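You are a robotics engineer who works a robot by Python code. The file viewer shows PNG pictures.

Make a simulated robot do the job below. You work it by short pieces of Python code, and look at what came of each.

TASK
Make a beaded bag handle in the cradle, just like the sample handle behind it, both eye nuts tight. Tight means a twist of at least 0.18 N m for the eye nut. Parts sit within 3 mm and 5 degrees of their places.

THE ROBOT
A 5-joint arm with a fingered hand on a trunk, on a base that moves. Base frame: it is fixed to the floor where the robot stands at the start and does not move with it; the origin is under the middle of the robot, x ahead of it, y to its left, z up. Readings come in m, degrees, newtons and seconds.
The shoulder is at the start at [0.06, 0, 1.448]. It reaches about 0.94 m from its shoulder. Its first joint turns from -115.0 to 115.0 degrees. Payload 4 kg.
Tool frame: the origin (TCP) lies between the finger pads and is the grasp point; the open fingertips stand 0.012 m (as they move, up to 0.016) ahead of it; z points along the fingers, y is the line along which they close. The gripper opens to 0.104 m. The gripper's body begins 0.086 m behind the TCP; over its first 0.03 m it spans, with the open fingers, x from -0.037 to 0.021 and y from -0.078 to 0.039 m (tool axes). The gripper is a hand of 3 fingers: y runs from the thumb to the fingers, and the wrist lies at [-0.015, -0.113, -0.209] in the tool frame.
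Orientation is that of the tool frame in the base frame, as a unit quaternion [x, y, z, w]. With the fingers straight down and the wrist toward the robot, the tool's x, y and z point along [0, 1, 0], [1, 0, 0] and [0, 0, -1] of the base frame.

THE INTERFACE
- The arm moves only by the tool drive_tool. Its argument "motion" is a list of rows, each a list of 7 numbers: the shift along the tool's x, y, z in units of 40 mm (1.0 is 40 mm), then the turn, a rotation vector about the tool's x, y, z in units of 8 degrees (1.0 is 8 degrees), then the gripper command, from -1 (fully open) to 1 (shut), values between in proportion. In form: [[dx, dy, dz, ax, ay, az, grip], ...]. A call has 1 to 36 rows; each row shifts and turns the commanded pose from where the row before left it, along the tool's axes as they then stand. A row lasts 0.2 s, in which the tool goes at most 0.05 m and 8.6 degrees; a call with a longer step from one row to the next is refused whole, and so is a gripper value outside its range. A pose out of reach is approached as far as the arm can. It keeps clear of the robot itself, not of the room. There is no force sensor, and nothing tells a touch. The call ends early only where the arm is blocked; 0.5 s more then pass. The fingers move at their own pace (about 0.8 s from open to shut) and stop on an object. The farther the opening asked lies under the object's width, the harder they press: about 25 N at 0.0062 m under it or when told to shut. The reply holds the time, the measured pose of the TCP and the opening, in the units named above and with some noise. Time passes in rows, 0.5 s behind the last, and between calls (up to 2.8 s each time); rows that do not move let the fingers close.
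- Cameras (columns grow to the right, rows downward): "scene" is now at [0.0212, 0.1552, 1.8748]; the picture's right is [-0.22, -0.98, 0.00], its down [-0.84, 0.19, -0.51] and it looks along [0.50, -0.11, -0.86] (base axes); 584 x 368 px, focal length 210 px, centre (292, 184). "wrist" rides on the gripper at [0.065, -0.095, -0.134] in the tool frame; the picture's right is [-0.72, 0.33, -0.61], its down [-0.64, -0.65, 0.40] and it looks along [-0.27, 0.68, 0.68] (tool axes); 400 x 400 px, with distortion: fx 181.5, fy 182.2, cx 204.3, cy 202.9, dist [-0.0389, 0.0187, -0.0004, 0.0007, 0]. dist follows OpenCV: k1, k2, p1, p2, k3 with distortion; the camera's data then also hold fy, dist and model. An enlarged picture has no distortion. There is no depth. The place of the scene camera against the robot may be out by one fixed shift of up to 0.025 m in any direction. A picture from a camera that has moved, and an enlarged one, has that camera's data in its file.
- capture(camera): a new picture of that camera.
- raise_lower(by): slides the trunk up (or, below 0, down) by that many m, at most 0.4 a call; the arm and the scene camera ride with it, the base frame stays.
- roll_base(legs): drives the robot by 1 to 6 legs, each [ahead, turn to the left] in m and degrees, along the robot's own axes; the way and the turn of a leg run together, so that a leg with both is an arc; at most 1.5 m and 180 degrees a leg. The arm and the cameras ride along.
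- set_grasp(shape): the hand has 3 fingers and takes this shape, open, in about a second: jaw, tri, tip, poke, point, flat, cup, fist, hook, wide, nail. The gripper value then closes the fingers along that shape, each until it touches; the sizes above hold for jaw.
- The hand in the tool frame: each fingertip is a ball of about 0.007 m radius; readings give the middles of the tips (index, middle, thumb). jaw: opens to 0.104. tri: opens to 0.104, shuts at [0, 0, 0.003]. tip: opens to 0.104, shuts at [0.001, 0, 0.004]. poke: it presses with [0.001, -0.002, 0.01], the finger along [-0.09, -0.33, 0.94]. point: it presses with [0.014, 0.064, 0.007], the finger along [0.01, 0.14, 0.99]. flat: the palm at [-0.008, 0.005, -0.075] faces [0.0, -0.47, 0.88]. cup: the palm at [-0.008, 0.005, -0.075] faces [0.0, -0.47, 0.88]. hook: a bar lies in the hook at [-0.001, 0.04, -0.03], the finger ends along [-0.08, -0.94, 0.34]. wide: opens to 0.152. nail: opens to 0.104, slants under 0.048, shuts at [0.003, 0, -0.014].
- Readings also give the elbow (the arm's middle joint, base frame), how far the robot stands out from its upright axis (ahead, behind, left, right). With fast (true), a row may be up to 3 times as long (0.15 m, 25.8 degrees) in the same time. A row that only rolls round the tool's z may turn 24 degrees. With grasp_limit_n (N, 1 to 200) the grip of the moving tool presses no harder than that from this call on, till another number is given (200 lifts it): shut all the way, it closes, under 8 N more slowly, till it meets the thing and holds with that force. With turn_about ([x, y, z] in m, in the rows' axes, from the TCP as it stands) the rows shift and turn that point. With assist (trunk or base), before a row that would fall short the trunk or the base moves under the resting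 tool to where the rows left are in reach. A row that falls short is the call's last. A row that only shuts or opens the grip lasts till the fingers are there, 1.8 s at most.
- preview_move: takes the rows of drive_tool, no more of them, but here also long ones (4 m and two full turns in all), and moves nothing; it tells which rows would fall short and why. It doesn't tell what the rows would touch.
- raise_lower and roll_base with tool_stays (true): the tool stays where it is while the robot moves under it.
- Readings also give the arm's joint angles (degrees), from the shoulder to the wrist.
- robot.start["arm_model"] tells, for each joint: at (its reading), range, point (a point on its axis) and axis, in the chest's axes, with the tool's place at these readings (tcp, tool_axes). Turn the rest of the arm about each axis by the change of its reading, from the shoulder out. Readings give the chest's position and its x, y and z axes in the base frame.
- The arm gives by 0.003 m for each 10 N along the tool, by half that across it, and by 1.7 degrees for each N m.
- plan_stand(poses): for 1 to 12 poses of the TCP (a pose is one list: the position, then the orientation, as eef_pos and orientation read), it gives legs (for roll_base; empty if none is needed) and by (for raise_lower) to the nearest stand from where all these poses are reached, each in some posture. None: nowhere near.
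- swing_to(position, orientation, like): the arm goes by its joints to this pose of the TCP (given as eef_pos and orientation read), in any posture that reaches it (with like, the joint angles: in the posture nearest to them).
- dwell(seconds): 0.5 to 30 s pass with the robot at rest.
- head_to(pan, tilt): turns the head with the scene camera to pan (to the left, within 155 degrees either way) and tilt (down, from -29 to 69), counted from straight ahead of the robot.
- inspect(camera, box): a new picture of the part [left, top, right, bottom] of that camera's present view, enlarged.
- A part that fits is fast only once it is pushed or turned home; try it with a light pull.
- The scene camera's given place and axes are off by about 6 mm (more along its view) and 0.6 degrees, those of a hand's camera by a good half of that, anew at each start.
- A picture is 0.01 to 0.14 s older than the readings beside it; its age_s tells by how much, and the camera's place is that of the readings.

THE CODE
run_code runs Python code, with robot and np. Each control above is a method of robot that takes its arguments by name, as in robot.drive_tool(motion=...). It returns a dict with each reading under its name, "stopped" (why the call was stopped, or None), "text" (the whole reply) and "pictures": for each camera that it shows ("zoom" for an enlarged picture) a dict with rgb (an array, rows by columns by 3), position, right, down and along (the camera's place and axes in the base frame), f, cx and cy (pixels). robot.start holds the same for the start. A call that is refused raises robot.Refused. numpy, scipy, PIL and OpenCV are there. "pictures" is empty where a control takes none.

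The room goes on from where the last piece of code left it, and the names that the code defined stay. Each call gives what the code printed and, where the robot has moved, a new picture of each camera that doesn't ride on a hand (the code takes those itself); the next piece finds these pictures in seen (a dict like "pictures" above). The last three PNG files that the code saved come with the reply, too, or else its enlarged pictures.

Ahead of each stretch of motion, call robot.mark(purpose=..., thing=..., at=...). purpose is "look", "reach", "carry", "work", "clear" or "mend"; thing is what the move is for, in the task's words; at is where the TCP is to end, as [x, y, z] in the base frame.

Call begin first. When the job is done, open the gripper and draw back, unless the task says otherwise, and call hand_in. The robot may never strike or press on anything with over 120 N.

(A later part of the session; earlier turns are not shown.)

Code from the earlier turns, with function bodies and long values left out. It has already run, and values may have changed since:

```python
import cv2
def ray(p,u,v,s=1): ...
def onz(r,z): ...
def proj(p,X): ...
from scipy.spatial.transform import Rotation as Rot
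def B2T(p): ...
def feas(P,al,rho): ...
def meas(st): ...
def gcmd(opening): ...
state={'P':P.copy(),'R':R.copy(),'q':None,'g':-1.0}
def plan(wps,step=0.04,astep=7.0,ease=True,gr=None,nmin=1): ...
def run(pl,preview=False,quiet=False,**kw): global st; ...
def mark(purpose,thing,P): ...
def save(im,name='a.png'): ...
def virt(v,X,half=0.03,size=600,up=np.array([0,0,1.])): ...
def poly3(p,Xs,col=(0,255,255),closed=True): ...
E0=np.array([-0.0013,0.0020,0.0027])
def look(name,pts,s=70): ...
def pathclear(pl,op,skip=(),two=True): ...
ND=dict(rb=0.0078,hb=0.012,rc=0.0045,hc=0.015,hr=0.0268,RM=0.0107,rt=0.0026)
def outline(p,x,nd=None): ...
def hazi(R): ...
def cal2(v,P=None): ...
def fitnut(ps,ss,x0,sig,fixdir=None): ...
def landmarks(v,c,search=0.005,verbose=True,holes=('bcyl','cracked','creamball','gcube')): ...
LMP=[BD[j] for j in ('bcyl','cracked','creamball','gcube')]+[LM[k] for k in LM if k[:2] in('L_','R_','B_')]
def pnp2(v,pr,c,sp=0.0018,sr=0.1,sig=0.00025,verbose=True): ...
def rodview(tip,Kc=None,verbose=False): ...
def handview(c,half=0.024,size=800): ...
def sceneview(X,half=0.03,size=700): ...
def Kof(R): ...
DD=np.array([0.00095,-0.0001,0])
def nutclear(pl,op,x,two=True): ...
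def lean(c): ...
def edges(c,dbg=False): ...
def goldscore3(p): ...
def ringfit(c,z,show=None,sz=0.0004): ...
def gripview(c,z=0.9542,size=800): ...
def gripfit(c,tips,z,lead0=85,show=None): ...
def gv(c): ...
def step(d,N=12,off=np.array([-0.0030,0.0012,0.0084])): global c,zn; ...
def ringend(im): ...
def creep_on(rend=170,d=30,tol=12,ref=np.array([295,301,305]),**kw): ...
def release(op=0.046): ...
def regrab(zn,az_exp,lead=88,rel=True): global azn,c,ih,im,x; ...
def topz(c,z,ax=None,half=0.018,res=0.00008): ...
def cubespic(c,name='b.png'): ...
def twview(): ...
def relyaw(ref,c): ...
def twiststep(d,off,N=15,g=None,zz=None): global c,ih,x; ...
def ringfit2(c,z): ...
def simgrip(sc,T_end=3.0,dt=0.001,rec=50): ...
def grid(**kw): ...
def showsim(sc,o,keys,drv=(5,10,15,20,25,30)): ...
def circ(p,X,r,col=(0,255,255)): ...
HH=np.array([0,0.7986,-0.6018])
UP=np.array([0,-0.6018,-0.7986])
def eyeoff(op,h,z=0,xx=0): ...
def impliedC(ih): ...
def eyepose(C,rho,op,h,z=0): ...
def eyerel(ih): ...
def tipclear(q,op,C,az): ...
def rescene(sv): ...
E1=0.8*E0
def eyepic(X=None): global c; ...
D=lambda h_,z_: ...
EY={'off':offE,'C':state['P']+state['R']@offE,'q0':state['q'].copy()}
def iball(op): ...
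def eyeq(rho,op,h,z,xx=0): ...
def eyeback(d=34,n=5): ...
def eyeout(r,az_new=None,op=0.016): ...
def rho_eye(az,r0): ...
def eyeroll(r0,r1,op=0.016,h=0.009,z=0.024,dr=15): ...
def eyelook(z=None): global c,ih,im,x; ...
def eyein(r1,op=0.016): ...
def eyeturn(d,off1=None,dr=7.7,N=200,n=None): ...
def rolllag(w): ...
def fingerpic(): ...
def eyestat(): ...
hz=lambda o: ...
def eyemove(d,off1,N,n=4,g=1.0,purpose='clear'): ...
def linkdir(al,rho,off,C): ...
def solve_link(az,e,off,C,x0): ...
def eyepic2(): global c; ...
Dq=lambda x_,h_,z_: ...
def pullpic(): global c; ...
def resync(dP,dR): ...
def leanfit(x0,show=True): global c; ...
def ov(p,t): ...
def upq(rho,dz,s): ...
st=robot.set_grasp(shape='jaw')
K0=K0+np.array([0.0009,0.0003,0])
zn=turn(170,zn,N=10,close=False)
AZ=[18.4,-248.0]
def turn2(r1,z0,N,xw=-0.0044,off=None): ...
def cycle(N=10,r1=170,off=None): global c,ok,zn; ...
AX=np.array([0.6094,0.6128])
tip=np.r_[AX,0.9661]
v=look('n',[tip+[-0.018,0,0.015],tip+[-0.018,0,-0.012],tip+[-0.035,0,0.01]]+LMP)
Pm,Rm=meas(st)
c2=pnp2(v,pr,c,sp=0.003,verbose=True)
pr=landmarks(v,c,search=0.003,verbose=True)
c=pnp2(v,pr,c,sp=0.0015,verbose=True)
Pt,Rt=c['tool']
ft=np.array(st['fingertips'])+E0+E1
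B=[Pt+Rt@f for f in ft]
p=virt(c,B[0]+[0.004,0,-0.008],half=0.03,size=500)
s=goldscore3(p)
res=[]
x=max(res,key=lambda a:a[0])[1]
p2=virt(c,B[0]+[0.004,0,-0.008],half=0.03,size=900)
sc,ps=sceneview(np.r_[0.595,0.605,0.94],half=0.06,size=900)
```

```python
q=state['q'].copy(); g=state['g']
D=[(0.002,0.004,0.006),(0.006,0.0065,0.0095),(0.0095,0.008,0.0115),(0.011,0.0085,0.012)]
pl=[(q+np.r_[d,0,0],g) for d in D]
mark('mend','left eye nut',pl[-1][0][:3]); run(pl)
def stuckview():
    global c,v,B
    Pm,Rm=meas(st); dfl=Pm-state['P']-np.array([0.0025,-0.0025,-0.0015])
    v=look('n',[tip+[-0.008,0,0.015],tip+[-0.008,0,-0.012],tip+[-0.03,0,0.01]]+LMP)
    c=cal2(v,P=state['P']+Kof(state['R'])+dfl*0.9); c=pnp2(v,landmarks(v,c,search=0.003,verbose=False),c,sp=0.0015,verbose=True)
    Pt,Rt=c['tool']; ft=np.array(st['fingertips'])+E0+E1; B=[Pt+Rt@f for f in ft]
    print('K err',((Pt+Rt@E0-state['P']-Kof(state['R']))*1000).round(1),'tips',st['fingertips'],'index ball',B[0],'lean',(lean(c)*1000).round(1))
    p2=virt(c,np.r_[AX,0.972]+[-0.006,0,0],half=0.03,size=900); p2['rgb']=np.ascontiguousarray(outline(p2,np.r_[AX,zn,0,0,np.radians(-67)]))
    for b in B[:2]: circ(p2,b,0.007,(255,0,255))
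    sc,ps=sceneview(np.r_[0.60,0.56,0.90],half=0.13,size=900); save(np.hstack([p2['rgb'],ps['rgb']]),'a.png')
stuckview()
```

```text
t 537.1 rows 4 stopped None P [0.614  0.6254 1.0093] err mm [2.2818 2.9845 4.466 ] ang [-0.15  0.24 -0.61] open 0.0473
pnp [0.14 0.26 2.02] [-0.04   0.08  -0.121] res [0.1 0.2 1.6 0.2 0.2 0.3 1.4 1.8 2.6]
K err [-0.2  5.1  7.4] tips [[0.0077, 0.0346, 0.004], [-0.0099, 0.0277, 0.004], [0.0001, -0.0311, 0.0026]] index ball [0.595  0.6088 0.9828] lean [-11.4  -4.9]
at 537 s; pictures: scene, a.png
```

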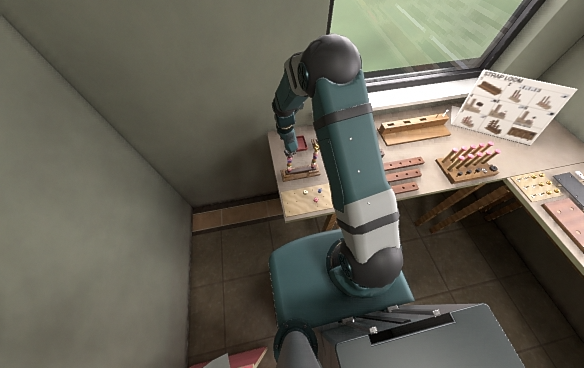

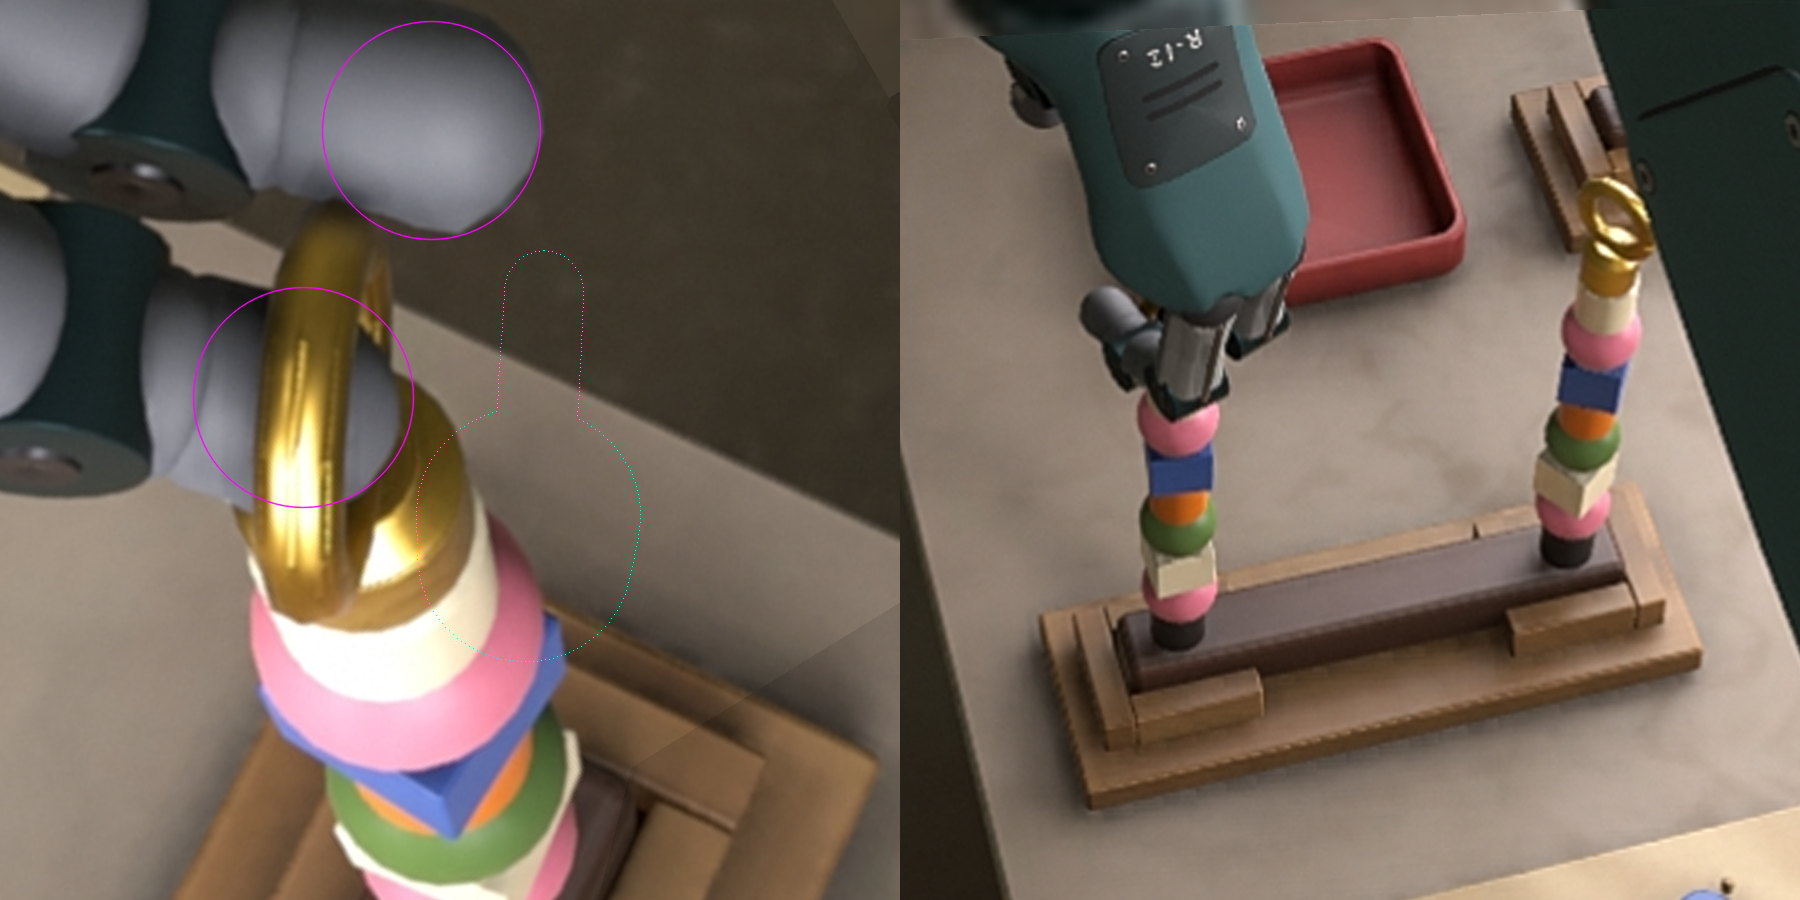

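```python
r=robot.preview_move(motion=[[0,0,0,0,0,0,state['g']]]); print(r['text'])
import re
tt=np.array(eval(re.search(r'\[\[.*\]\]',r['text']).group(0))); ft0=np.array(st['fingertips'])
for a,b in zip(tt,ft0): print('cmd by preview - my cmd',((B2T(a)-(state['P']+state['R']@b))*1000).round(1))
Pm,Rm=meas(st); print('meas - my cmd',(Pm-state['P'])*1000)
print(np.array(B)); print(st['joint angles'],st['chest position'])
save(np.hstack([handview(c,half=0.045,size=900)['rgb'],sceneview(np.r_[0.597,0.61,0.975],half=0.04,size=900)[1]['rgb']]),'a.png')
```

```text
every row is in reach
fingertips at the last pose, as now bent (base frame): [[0.816, 0.226, 0.979], [0.825, 0.243, 0.984], [0.868, 0.224, 1.019]]
cmd by preview - my cmd [ 3.4 -3.3 -1.8]
cmd by preview - my cmd [ 3.1 -2.5 -1. ]
cmd by preview - my cmd [ 3.  -2.8 -2.5]
meas - my cmd [2.2818 2.9845 4.466 ]
[[0.595  0.6088 0.9828]
 [0.5948 0.6273 0.9869]
 [0.6419 0.6323 1.0232]]
[-8.2, 43.1, 0.0, 98.4, 0.0, 38.8, 170.7] [0.2867, 0.4693, 1.277]
at 537 s; pictures: scene, a.png
```

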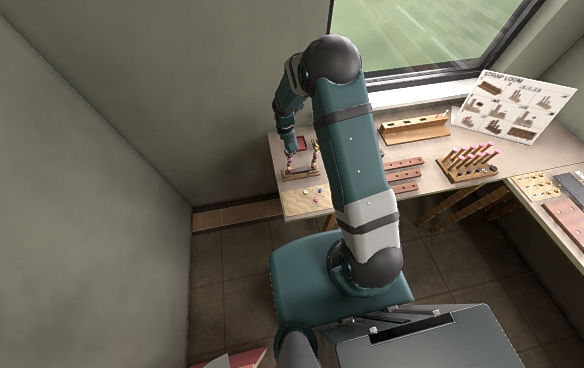

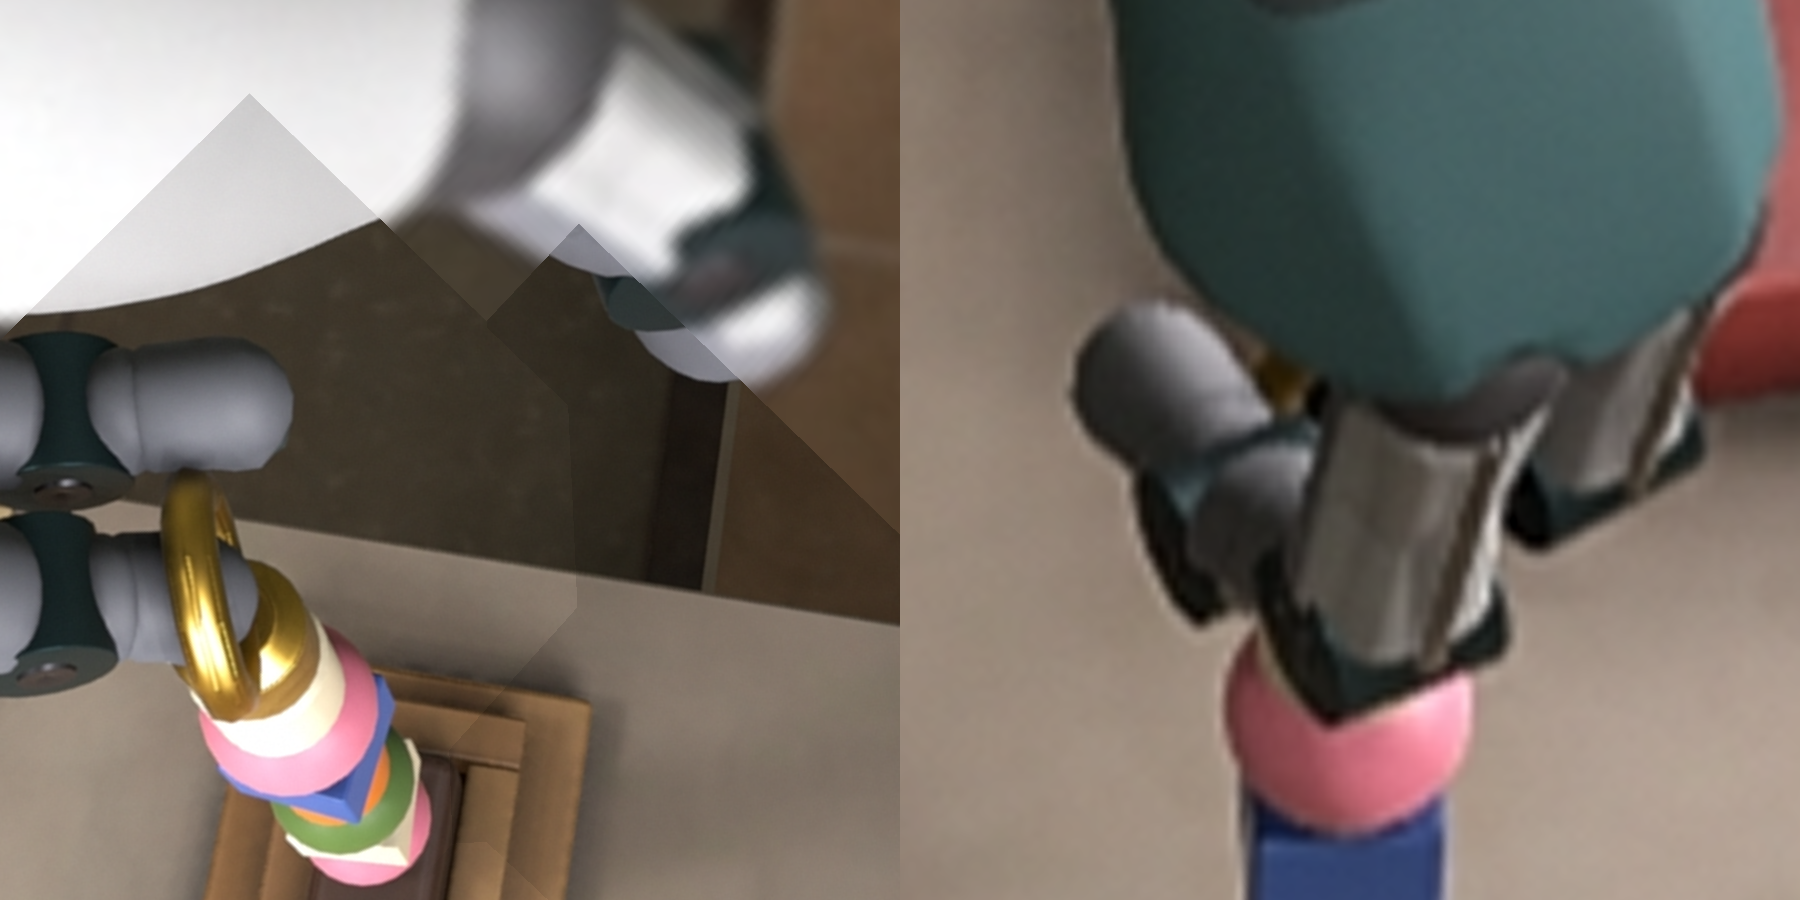

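```python
st=robot.dwell(seconds=0.5); Pm,Rm=meas(st); print('meas - my cmd',(Pm-state['P'])*1000,np.degrees(Rot.from_matrix(Rm@state['R'].T).as_rotvec()).round(2),st['joint angles'],st['opening'])
stuckview()
print(robot.start['arm_model'])
```

```text
meas - my cmd [2.9649 2.8015 4.166 ] [-0.15  0.24 -0.61] [-8.2, 43.2, 0.0, 98.2, 0.0, 38.9, 170.7] 0.0478
pnp [0.28 0.3  1.76] [-0.03   0.069 -0.043] res [0.1 0.2 1.5 0.2 0.1 0.3 1.5 0.8 2.6]
K err [0.5 5.  6.8] tips [[0.0067, 0.035, 0.0042], [-0.0104, 0.027, 0.0043], [0.0001, -0.0311, 0.0026]] index ball [0.5952 0.6096 0.9819] lean [-11.4  -4.2]
{'at': [-70.82, 100.98, 0.0, 127.87, 0.0, -114.41, 3.03], 'range': [[-112.0, 112.0], [-18.0, 155.0], [0.0, 0.0], [2.0, 147.0], [0.0, 0.0], [-115.0, 115.0], [-172.0, 172.0]], 'point': [[0.06, -0.0003, -0.0999], [0.06, -0.0003, 0.0001], [0.0928, 0.0941, -0.0193], [0.1671, 0.3077, -0.1012], [0.1471, 0.2502, -0.204], [0.0875, 0.0788, -0.3627], [0.1084, 0.139, -0.3917]], 'axis': [[0.0, 0.0002, -1.0], [-0.9445, 0.3285, 0.0001], [0.0, 0.0, 0.0], [-0.9445, 0.3285, 0.0001], [0.0, 0.0, 0.0], [-0.9445, 0.3285, 0.0001], [0.299, 0.86, -0.4136]], 'slides': [False, False, False, False, False, False, False], 'tcp': [0.1372, 0.2733, -0.4914], 'tool_axes': [[-0.936, 0.3487, 0.0482], [0.3282, 0.8152, 0.4772], [0.1271, 0.4625, -0.8775]]}
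at 538 s; pictures: scene, a.png
```

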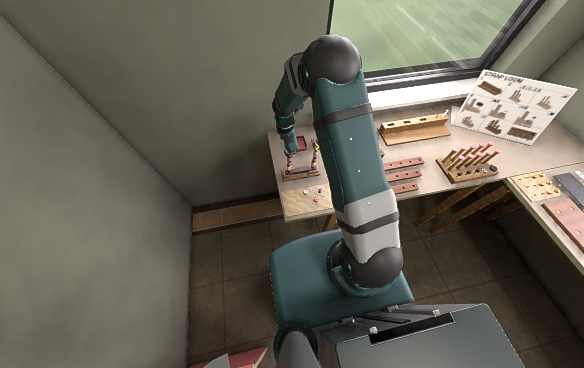

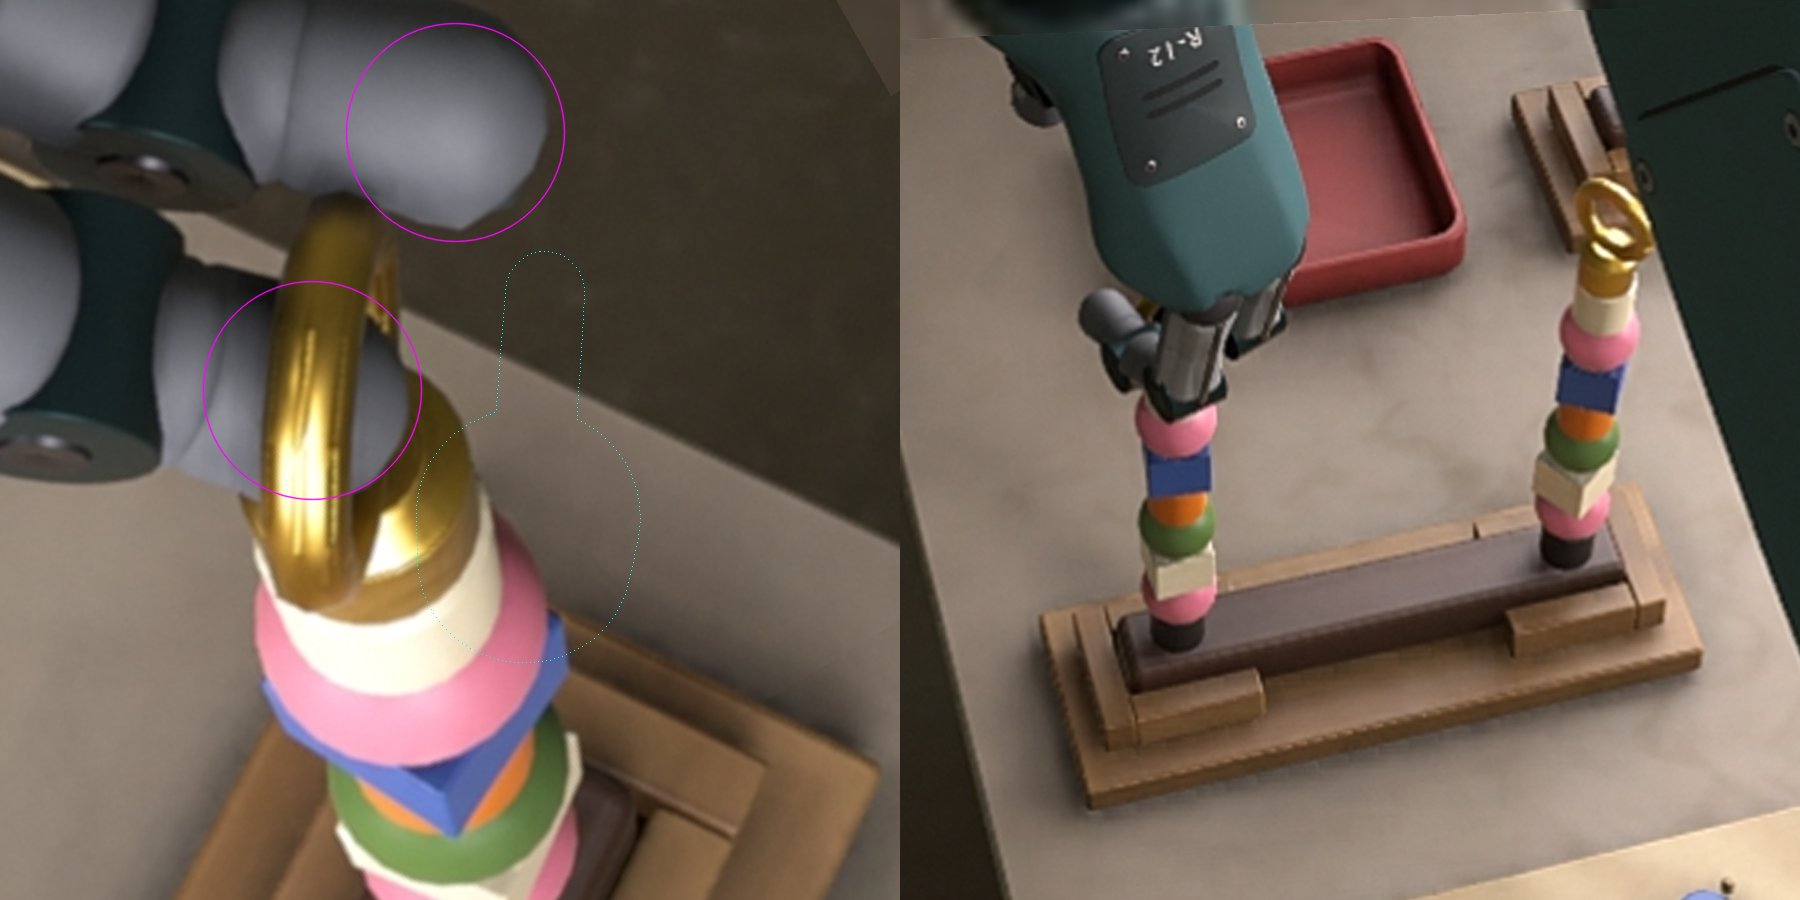

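```python
q=state['q'].copy(); g=state['g']
D=[(0.001,0.004,0.003),(0.002,0.007,0.005),(0.002,0.008,0.0055)]
pl=[(q+np.r_[d,0,0],g) for d in D]
mark('mend','left eye nut',pl[-1][0][:3]); run(pl)
stuckview()
```

```text
t 538.7 rows 3 stopped None P [0.6163 0.6287 1.0089] err mm [ 2.6361 -1.6933 -1.434 ] ang [-0.18  0.37 -0.2 ] open 0.0518
pnp [ 0.33 -0.63  0.48] [-0.032  0.046 -0.001] res [0.1 0.2 1.4 0.  0.4 1.  0.6 2.7 0.7 2.3 0.3]
K err [0.3 0.  0.5] tips [[0.0074, 0.0359, 0.0043], [-0.0103, 0.031, 0.0032], [0.0001, -0.0311, 0.0026]] index ball [0.5968 0.6112 0.9805] lean [ 6.  -1.4]
at 539 s; pictures: scene, a.png
```

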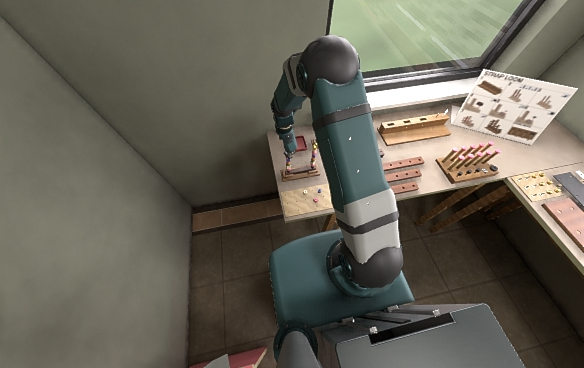

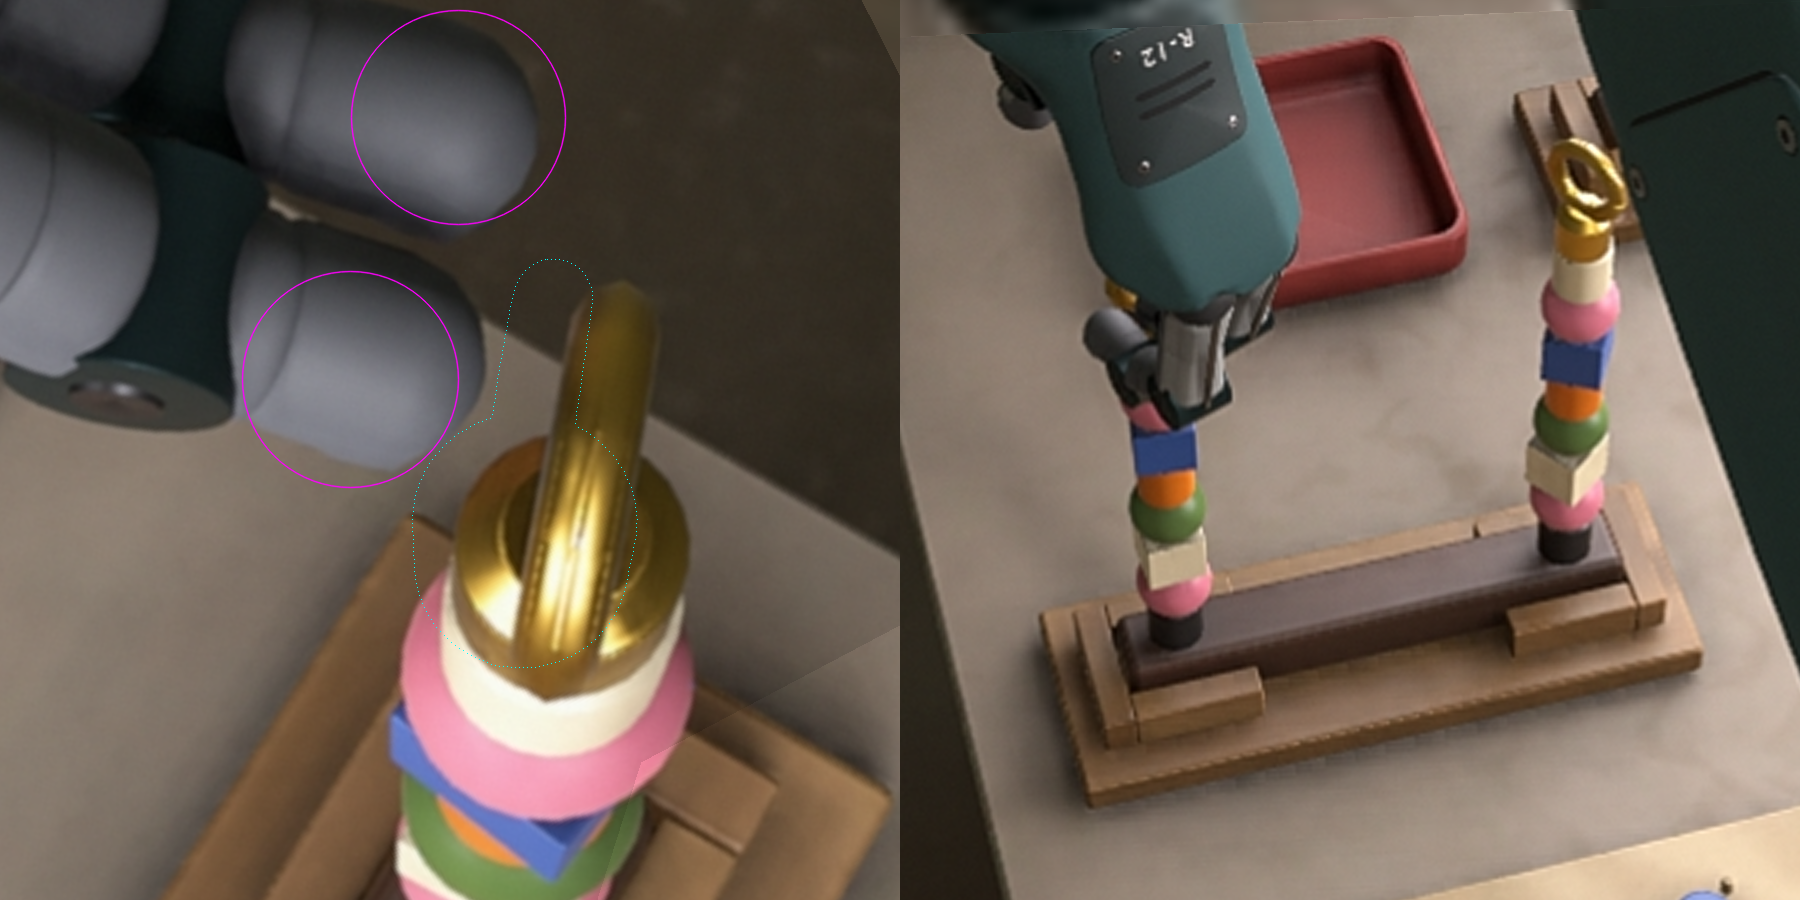

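```python
zn=0.9543
c=rodview(tip,Kof(state['R'])); x,ih,im,pB,sB=ringfit(c,zn); print(edges(c),'lean',lean(c)*1000,'K err',((c['tool'][0]+c['tool'][1]@E0-state['P']-Kof(state['R']))*1000).round(1))
sc,ps=sceneview(np.r_[0.60,0.56,0.90],half=0.13,size=900); poly3(ps,np.array([np.r_[AX,0.99],np.r_[AX,0.81]])); poly3(ps,np.array([[0.6092,0.4885,0.99],[0.6092,0.4885,0.81]]))
save(np.hstack([cv2.resize(im,(900,900)),ps['rgb']]),'a.png')
```

```text
pnp [-0.03  0.36  0.34] [-0.002  0.068 -0.039] res [0.1 0.3 1.4 0.1 0.5 0.8 0.4 0.6 2.4 2.5 0.3]
nut [3.86 0.33 0.04] az 106.8 lead 92.7 q 0.54 ring in tool [ 9.9 25.4 17. ]
(np.float64(0.9241999999999998), np.float64(0.9508999999999969), np.float64(26.69999999999706)) lean [ 6.403  -1.2403] K err [ 0.6 -0.1  0.6]
at 539 s; pictures: a.png
```

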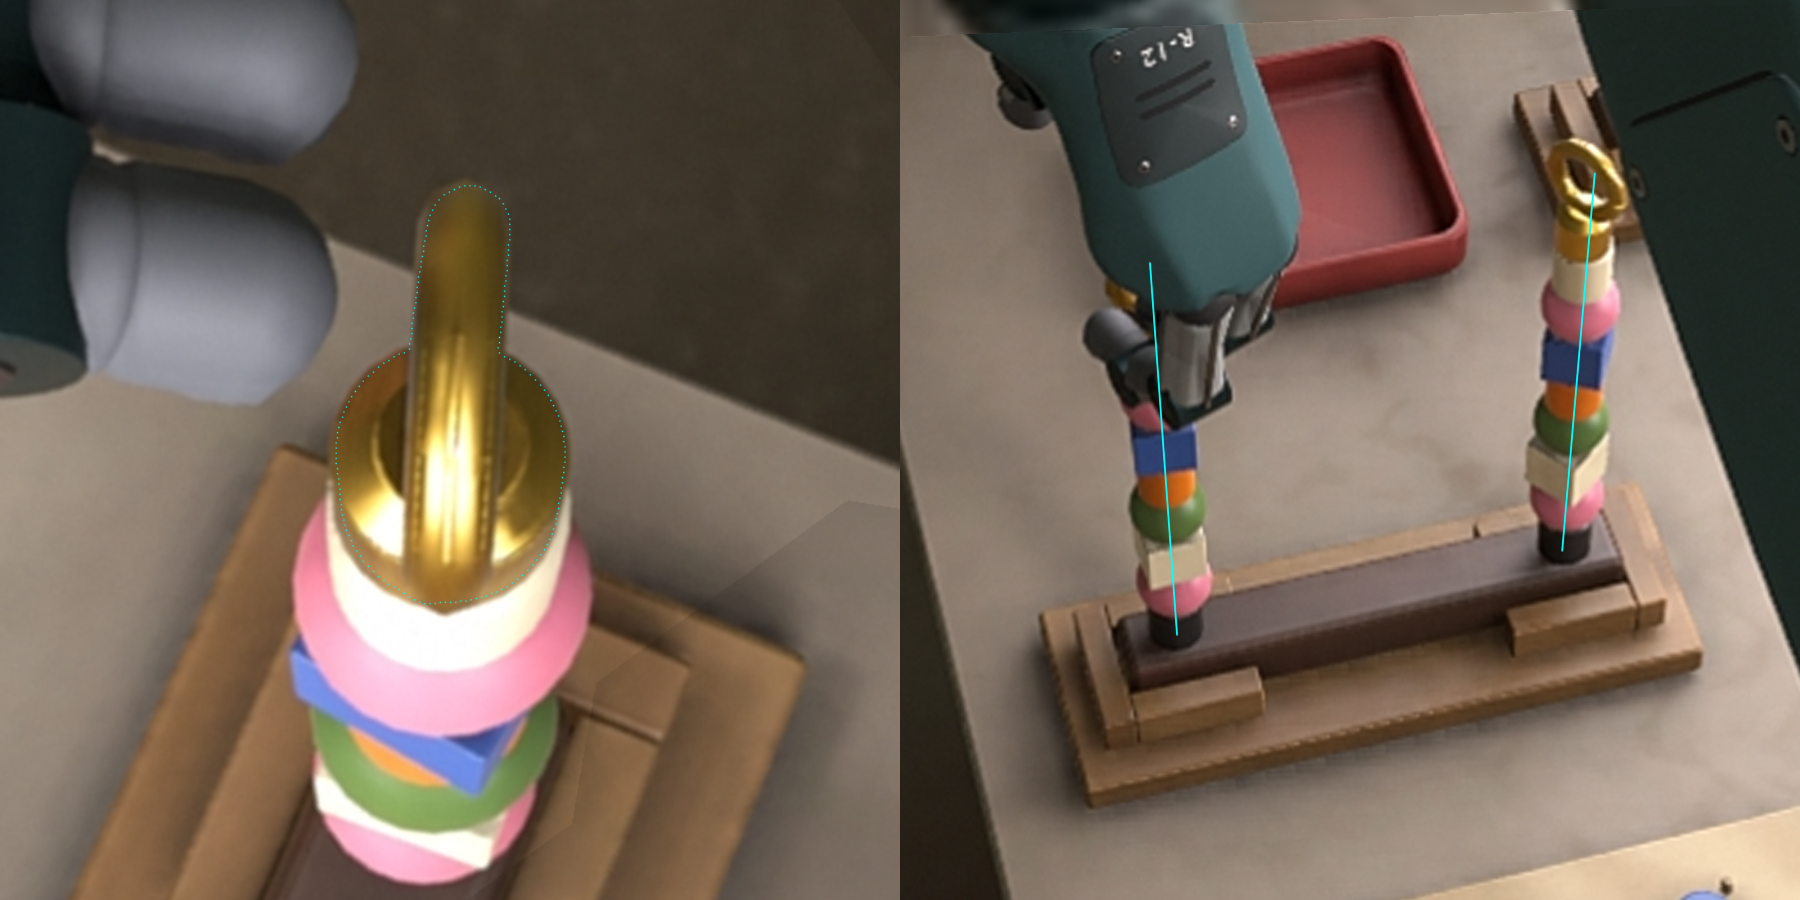

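```python
XE=np.r_[AX,zn+ND['hr']]; EY['C']=XE-K0
qh=eyeq(150,0.016,0.009,0.026); q=state['q'].copy(); print(q,qh)
pl=plan([q+[0,-0.001,0.009,0,-5],qh],step=0.02)
print([a.round(4) for a,b in pl]); print(nutclear(pl,0.046,np.r_[AX,zn,0,0,np.radians(-72)]))
```

```text
[  0.6137   0.6304   1.0103   0.     170.    ] [  0.6045   0.6166   1.0232   0.     150.    ]
[array([  0.6137,   0.6297,   1.0185,   0.    , 165.943 ]), array([  0.612 ,   0.6261,   1.0218,   0.    , 158.9438]), array([  0.6072,   0.62  ,   1.0231,   0.    , 152.6745]), array([  0.6045,   0.6166,   1.0232,   0.    , 150.    ])]
[-0.2, 3.4, 9.6, 13.1]
at 539 s; pictures: none, as the robot has not moved
```

```python
pl=[(q+[-0.003,-0.001,0.008,0,-2],state['g']),(q+[-0.005,-0.005,0.014,0,-8],state['g']),(q+[-0.008,-0.011,0.0145,0,-15],state['g']),(qh+[0,0,0.0015,0,0],state['g'])]
print(nutclear(pl,0.046,np.r_[AX,zn,0,0,np.radians(-72)]))
mark('clear','left eye nut',pl[-1][0][:3]); run(pl)
st=robot.set_grasp(shape='tip'); state['g']=-1.0
c=rodview(tip,Kof(state['R'])); x,ih,im,pB,sB=ringfit(c,zn); print(edges(c),'lean',lean(c)*1000,'K err',((c['tool'][0]+c['tool'][1]@E0-state['P']-Kof(state['R']))*1000).round(1),st['fingertips'])
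sc,ps=sceneview(np.r_[0.60,0.56,0.90],half=0.13,size=900); poly3(ps,np.array([np.r_[AX,0.99],np.r_[AX,0.81]])); poly3(ps,np.array([[0.6092,0.4885,0.99],[0.6092,0.4885,0.81]]))
save(np.hstack([cv2.resize(im,(900,900)),ps['rgb']]),'a.png')
```

```text
[2.7, 7.8, 12.1, 13.9]
t 540.0 rows 4 stopped None P [0.6079 0.6121 1.0234] err mm [ 3.4328 -4.5159 -1.2915] ang [ 0.02  0.23 -0.05] open 0.047
pnp [-0.18  0.71 -0.14] [ 0.047  0.007 -0.036] res [0.2 0.  1.4 1.5 1.4 2.9 2.6 1.6]
nut [-0.92  0.55  0.14] az -68.5 lead 105.1 q 0.62 ring in tool [-2.6 26.4 33.3]
(np.float64(0.9346999999999986), np.float64(0.9567999999999962), np.float64(22.099999999997564)) lean [ 0.9079 -0.7521] K err [ 0.9 -0.4  0.1] [[0.0002, 0.0571, 0.0027], [-0.0088, -0.0039, -0.044], [0.0001, -0.0573, 0.0014]]
at 545 s; pictures: scene, a.png
```

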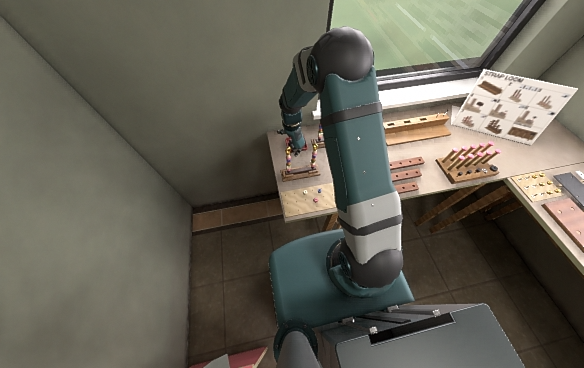

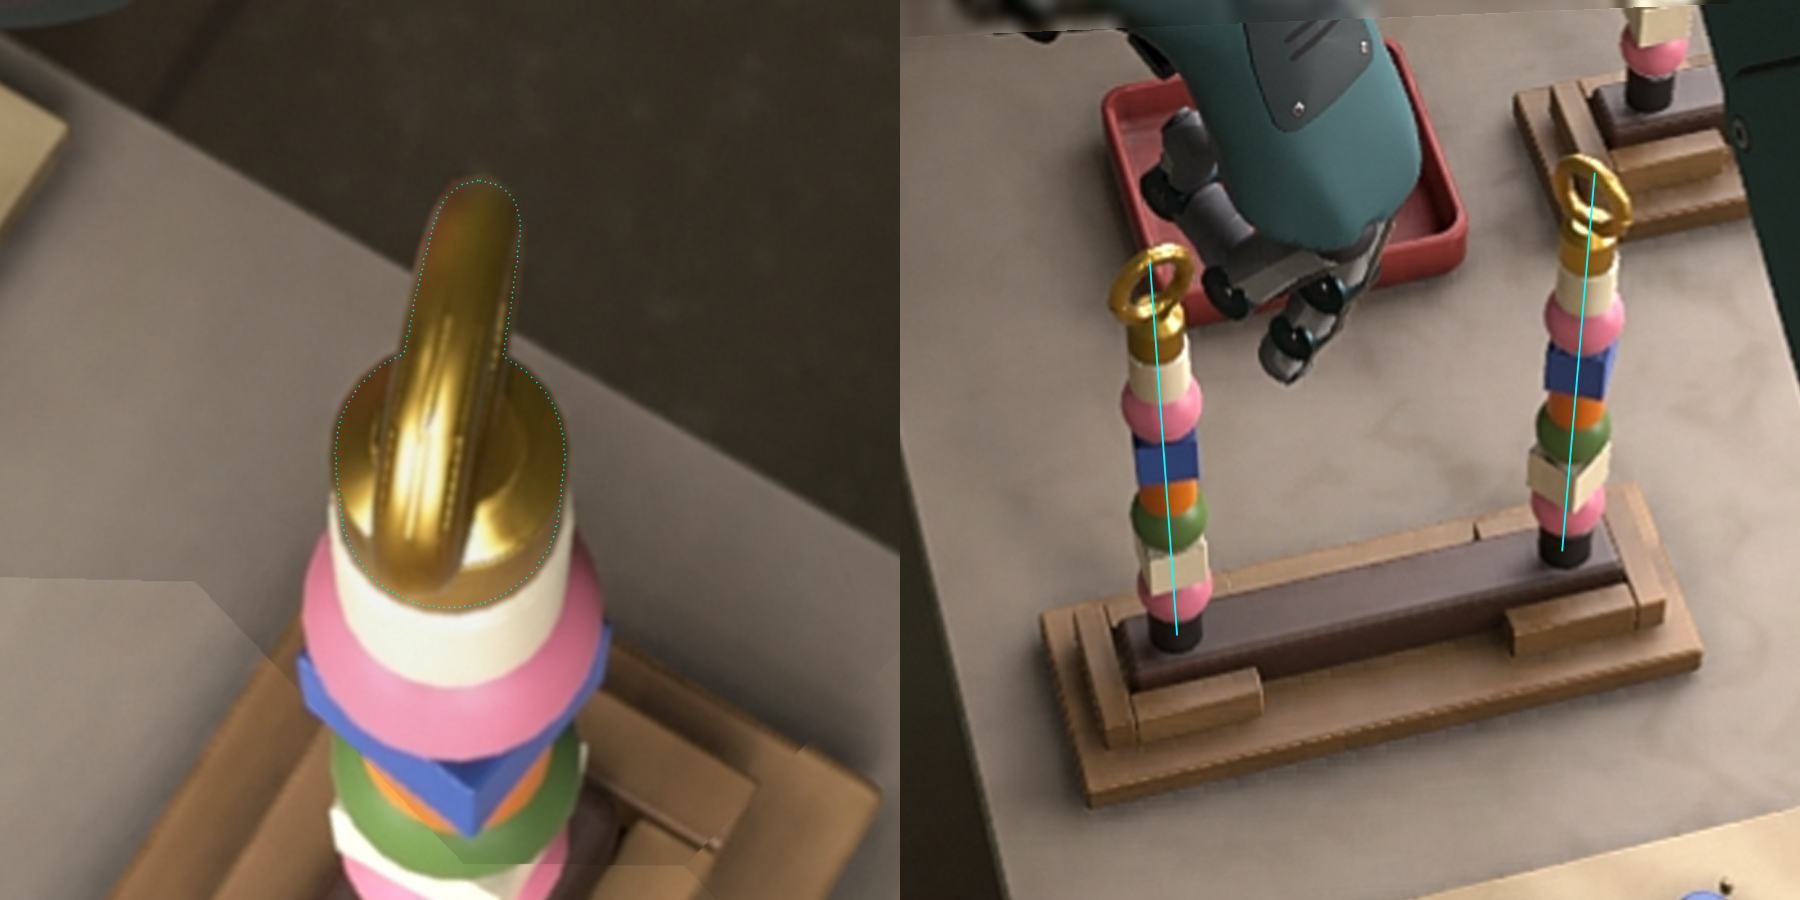

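```python
AX=np.array([0.6088,0.6133]); tip=np.r_[AX,0.9661]; PINK0=AX.copy(); XE=np.r_[AX,zn+ND['hr']]; EY['C']=XE-K0
AZ.append(-1148.5)
r1=-171; q=eyeq(r1,0.016,0.009,0.004); print(hazi(feas(q[:3],0,r1)),(hazi(feas(q[:3],0,r1))-111.5)%180)
pl=eyeroll(150,r1,dr=14.5,z=0.026); n=len(pl)
e0=state['q']-eyeq(150,0.016,0.009,0.026)
for i in range(3): pl[i]=(pl[i][0]+e0*(1-(i+1)/3),pl[i][1])
pl[0]=(pl[0][0],gcmd(0.07)); pl[1]=(pl[1][0],gcmd(0.045)); pl[2]=(pl[2][0],gcmd(0.025))
# sink at the end
for k,(h_,z_) in zip((-3,-2,-1),((0.011,0.0235),(0.0125,0.018),(0.0125,0.012))): pl[k]=(eyeq(pl[k][0][4],0.016,h_,z_),pl[k][1])
pl+=[(eyeq(r1,0.016,0.0115,0.0065),gcmd(0.016)),(eyeq(r1,0.016,0.0105,0.004),gcmd(0.016))]
x0=np.r_[AX,zn,0,0,np.radians(111.5)]
print([round(a[0][4],1) for a in pl]); print(nutclear(pl,0.016,x0,two=False)); print(pathclear(pl,0.016,skip=('stackL','rodL'),two=False)[:2])
print(run(pl,preview=True))
```

```text
-179.49989172600408 69.00010827399592
[np.float64(140.9), np.float64(130.5), np.float64(118.9), np.float64(106.2), np.float64(92.6), np.float64(78.1), np.float64(62.9), np.float64(47.2), np.float64(31.0), np.float64(14.6), np.float64(-2.1), np.float64(-18.9), np.float64(-35.6), np.float64(-52.0), np.float64(-68.2), np.float64(-83.9), np.float64(-99.1), np.float64(-113.6), np.float64(-127.2), np.float64(-139.9), np.float64(-151.5), np.float64(-161.9), np.float64(-171.0), np.float64(-171.0), np.float64(-171.0)]
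[11.9, 11.3, 10.7, 10.6, 10.5, 10.5, 10.6, 10.7, 11.0, 11.2, 11.3, 11.2, 11.0, 10.8, 10.6, 10.5, 10.5, 10.6, 10.8, 11.0, 9.9, 6.9, 4.2, 2.6, 2.2]
[(61.9, 'nutR', 'f'), (93.2, 'rodR', 'f')]
every row is in reach
fingertips at the last pose, as now bent (base frame): [[0.792, 0.252, 0.963], [0.814, 0.249, 1.04], [0.874, 0.205, 1.034]]
at 547 s; pictures: scene
```

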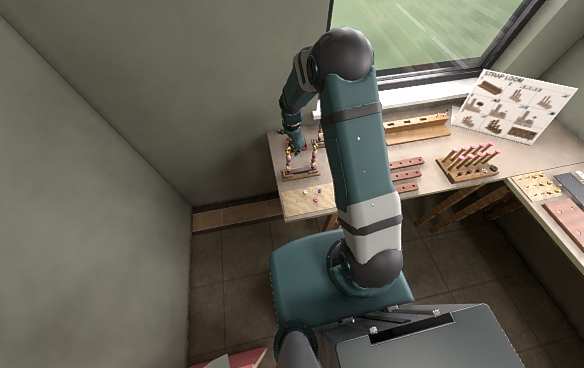

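```python
mark('reach','left eye nut',pl[-1][0][:3]); run(pl,fast=True)
rel=eyelook(); print('K err',((c['tool'][0]+c['tool'][1]@E0-state['P']-Kof(state['R']))*1000).round(1),st['joint angles'])
```

```text
t 552.6 rows 25 stopped None P [0.6059 0.6136 0.9978] err mm [ 3.3401 -3.2623 -3.3923] ang [ 0.05 -0.07  0.2 ] open 0.0167
pnp [ 0.03  0.12 -0.13] [ 0.     0.035 -0.017] res [0.1 0.1 1.5 0.1 0.3 0.1 1.  1.3 0.3 2.6 1.2 2.6 0.6 0.3]
nut [ 0.1  -0.25 -0.02] az -72.3 lead 73.1 q 0.45 ring in tool [-1.4 11.  15. ]
tips [[0.0009, 0.0142, 0.0039], [-0.0091, -0.005, -0.0473], [-0.0006, -0.0161, 0.0028]] 0.0167 index rel. eye (x,h,z) [1.3 9.2 4.3] implied C - C [-0.9  0.6  0.2] yaw off 0.26
K err [ 0.9 -0.9 -0.5] [-8.5, 43.5, 0.0, 100.1, 0.0, 36.3, -171.6]
at 553 s; pictures: scene, a.png
```

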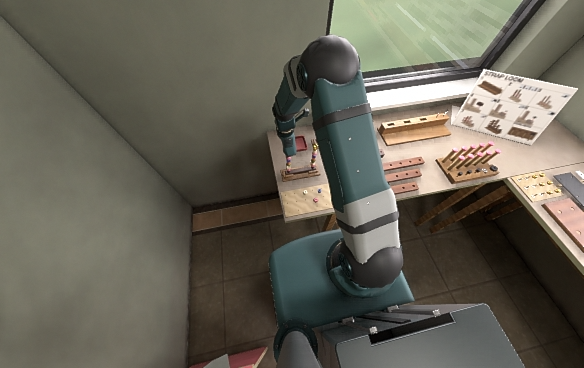

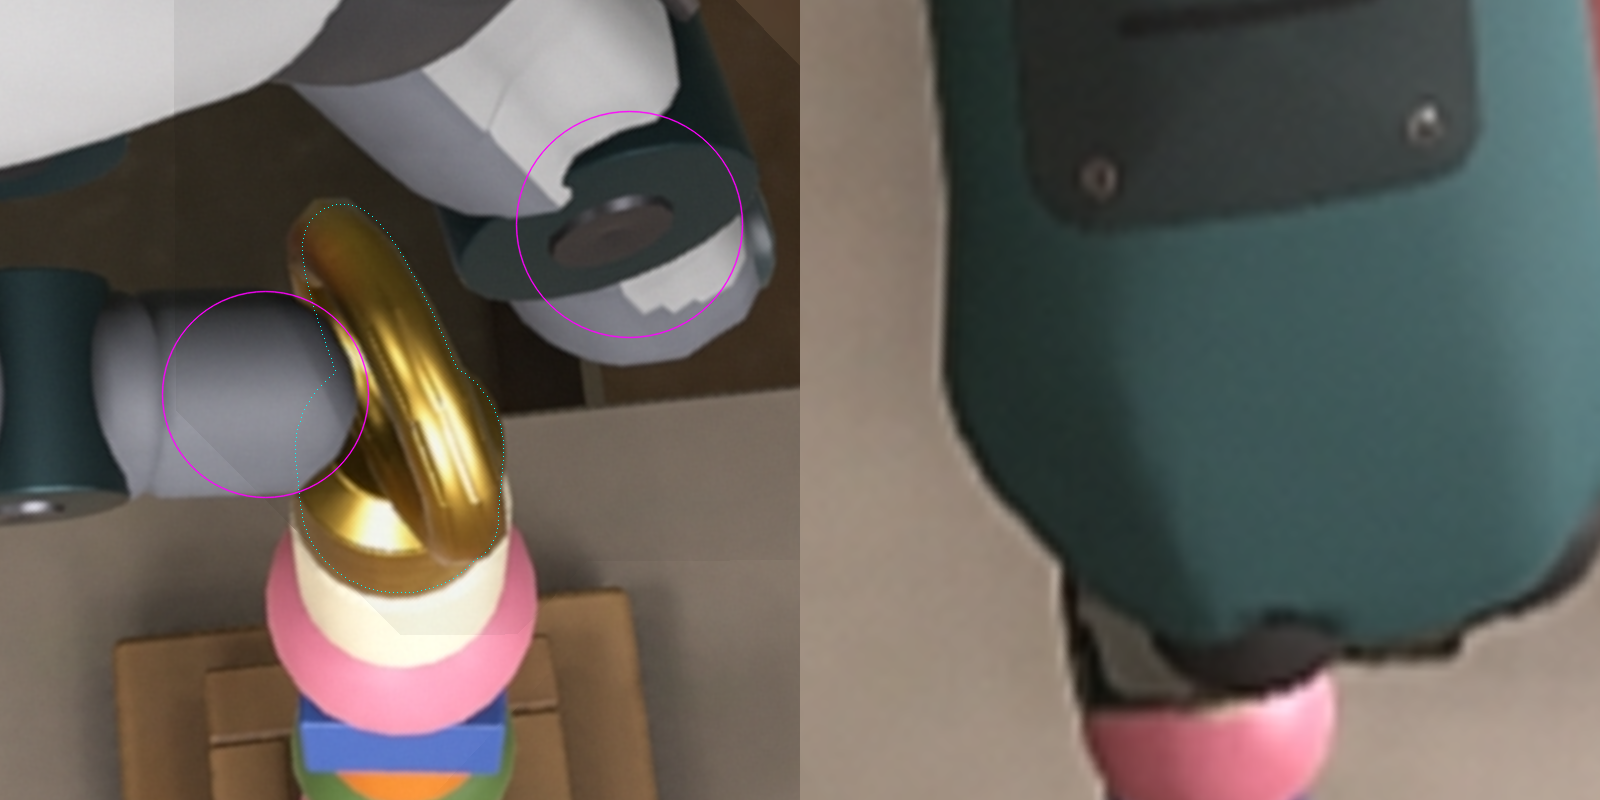

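```python
EY['C']=impliedC(ih)+np.array([0,0.0005,0]); print(EY['C'])
def eyein2(r,zw=0.0015):
    S=[(0.016,0.016,7.2,1.1),(0.016,0.016,5.6,0.2),(0.012,0.012,4.2,0),(0.007,0.007,2.5,0),(0.003,0,0.8,0),(0,0,-0.5,0),(0,0,-0.5,0)]
    pl=[(eyeq(r,o,h_/1000,zw+z_/1000),gcmd(g_)) for o,g_,h_,z_ in S]
    mark('reach','left eye nut',pl[-1][0][:3]); run(pl,grasp_limit_n=4)
    EY['sh']=iball(0)+E1+DD+0.0005*HH-zw*UP; EY['off']=EY['sh'].copy()
eyein2(state['q'][4]); XE=x[:3]+[0,0,ND['hr']]
eyepic(); print('K err',((c['tool'][0]+c['tool'][1]@E0-state['P']-Kof(state['R']))*1000).round(1),hz(EY['sh']),hz(EY['deep']))
```

```text
[0.6028 0.6179 0.9826]
t 554.0 rows 7 stopped None P [0.6087 0.6153 0.9923] err mm [ 2.4987 -2.7334 -1.7464] ang [ 0.1  -0.05 -0.01] open 0.0118
pnp [-0.15  0.86  0.17] [ 0.039  0.063 -0.047] res [0.2 0.2 1.6 0.1 0.3 0.  0.8 0.3 0.4 1.4 2.5 0.4 0.3]
tips [[0.0009, 0.0086, 0.0028], [-0.0089, -0.0031, -0.0536], [0.0005, -0.01, 0.002]] 0.0118 index rel. nominal eye [-0.8  2.2  2.2] lean [ 4.4 -1.5]
K err [0.5 0.2 0.3] [  0.1   3.4 -11.4] [ 3.3  6.  -5.5]
at 554 s; pictures: scene, a.png
```

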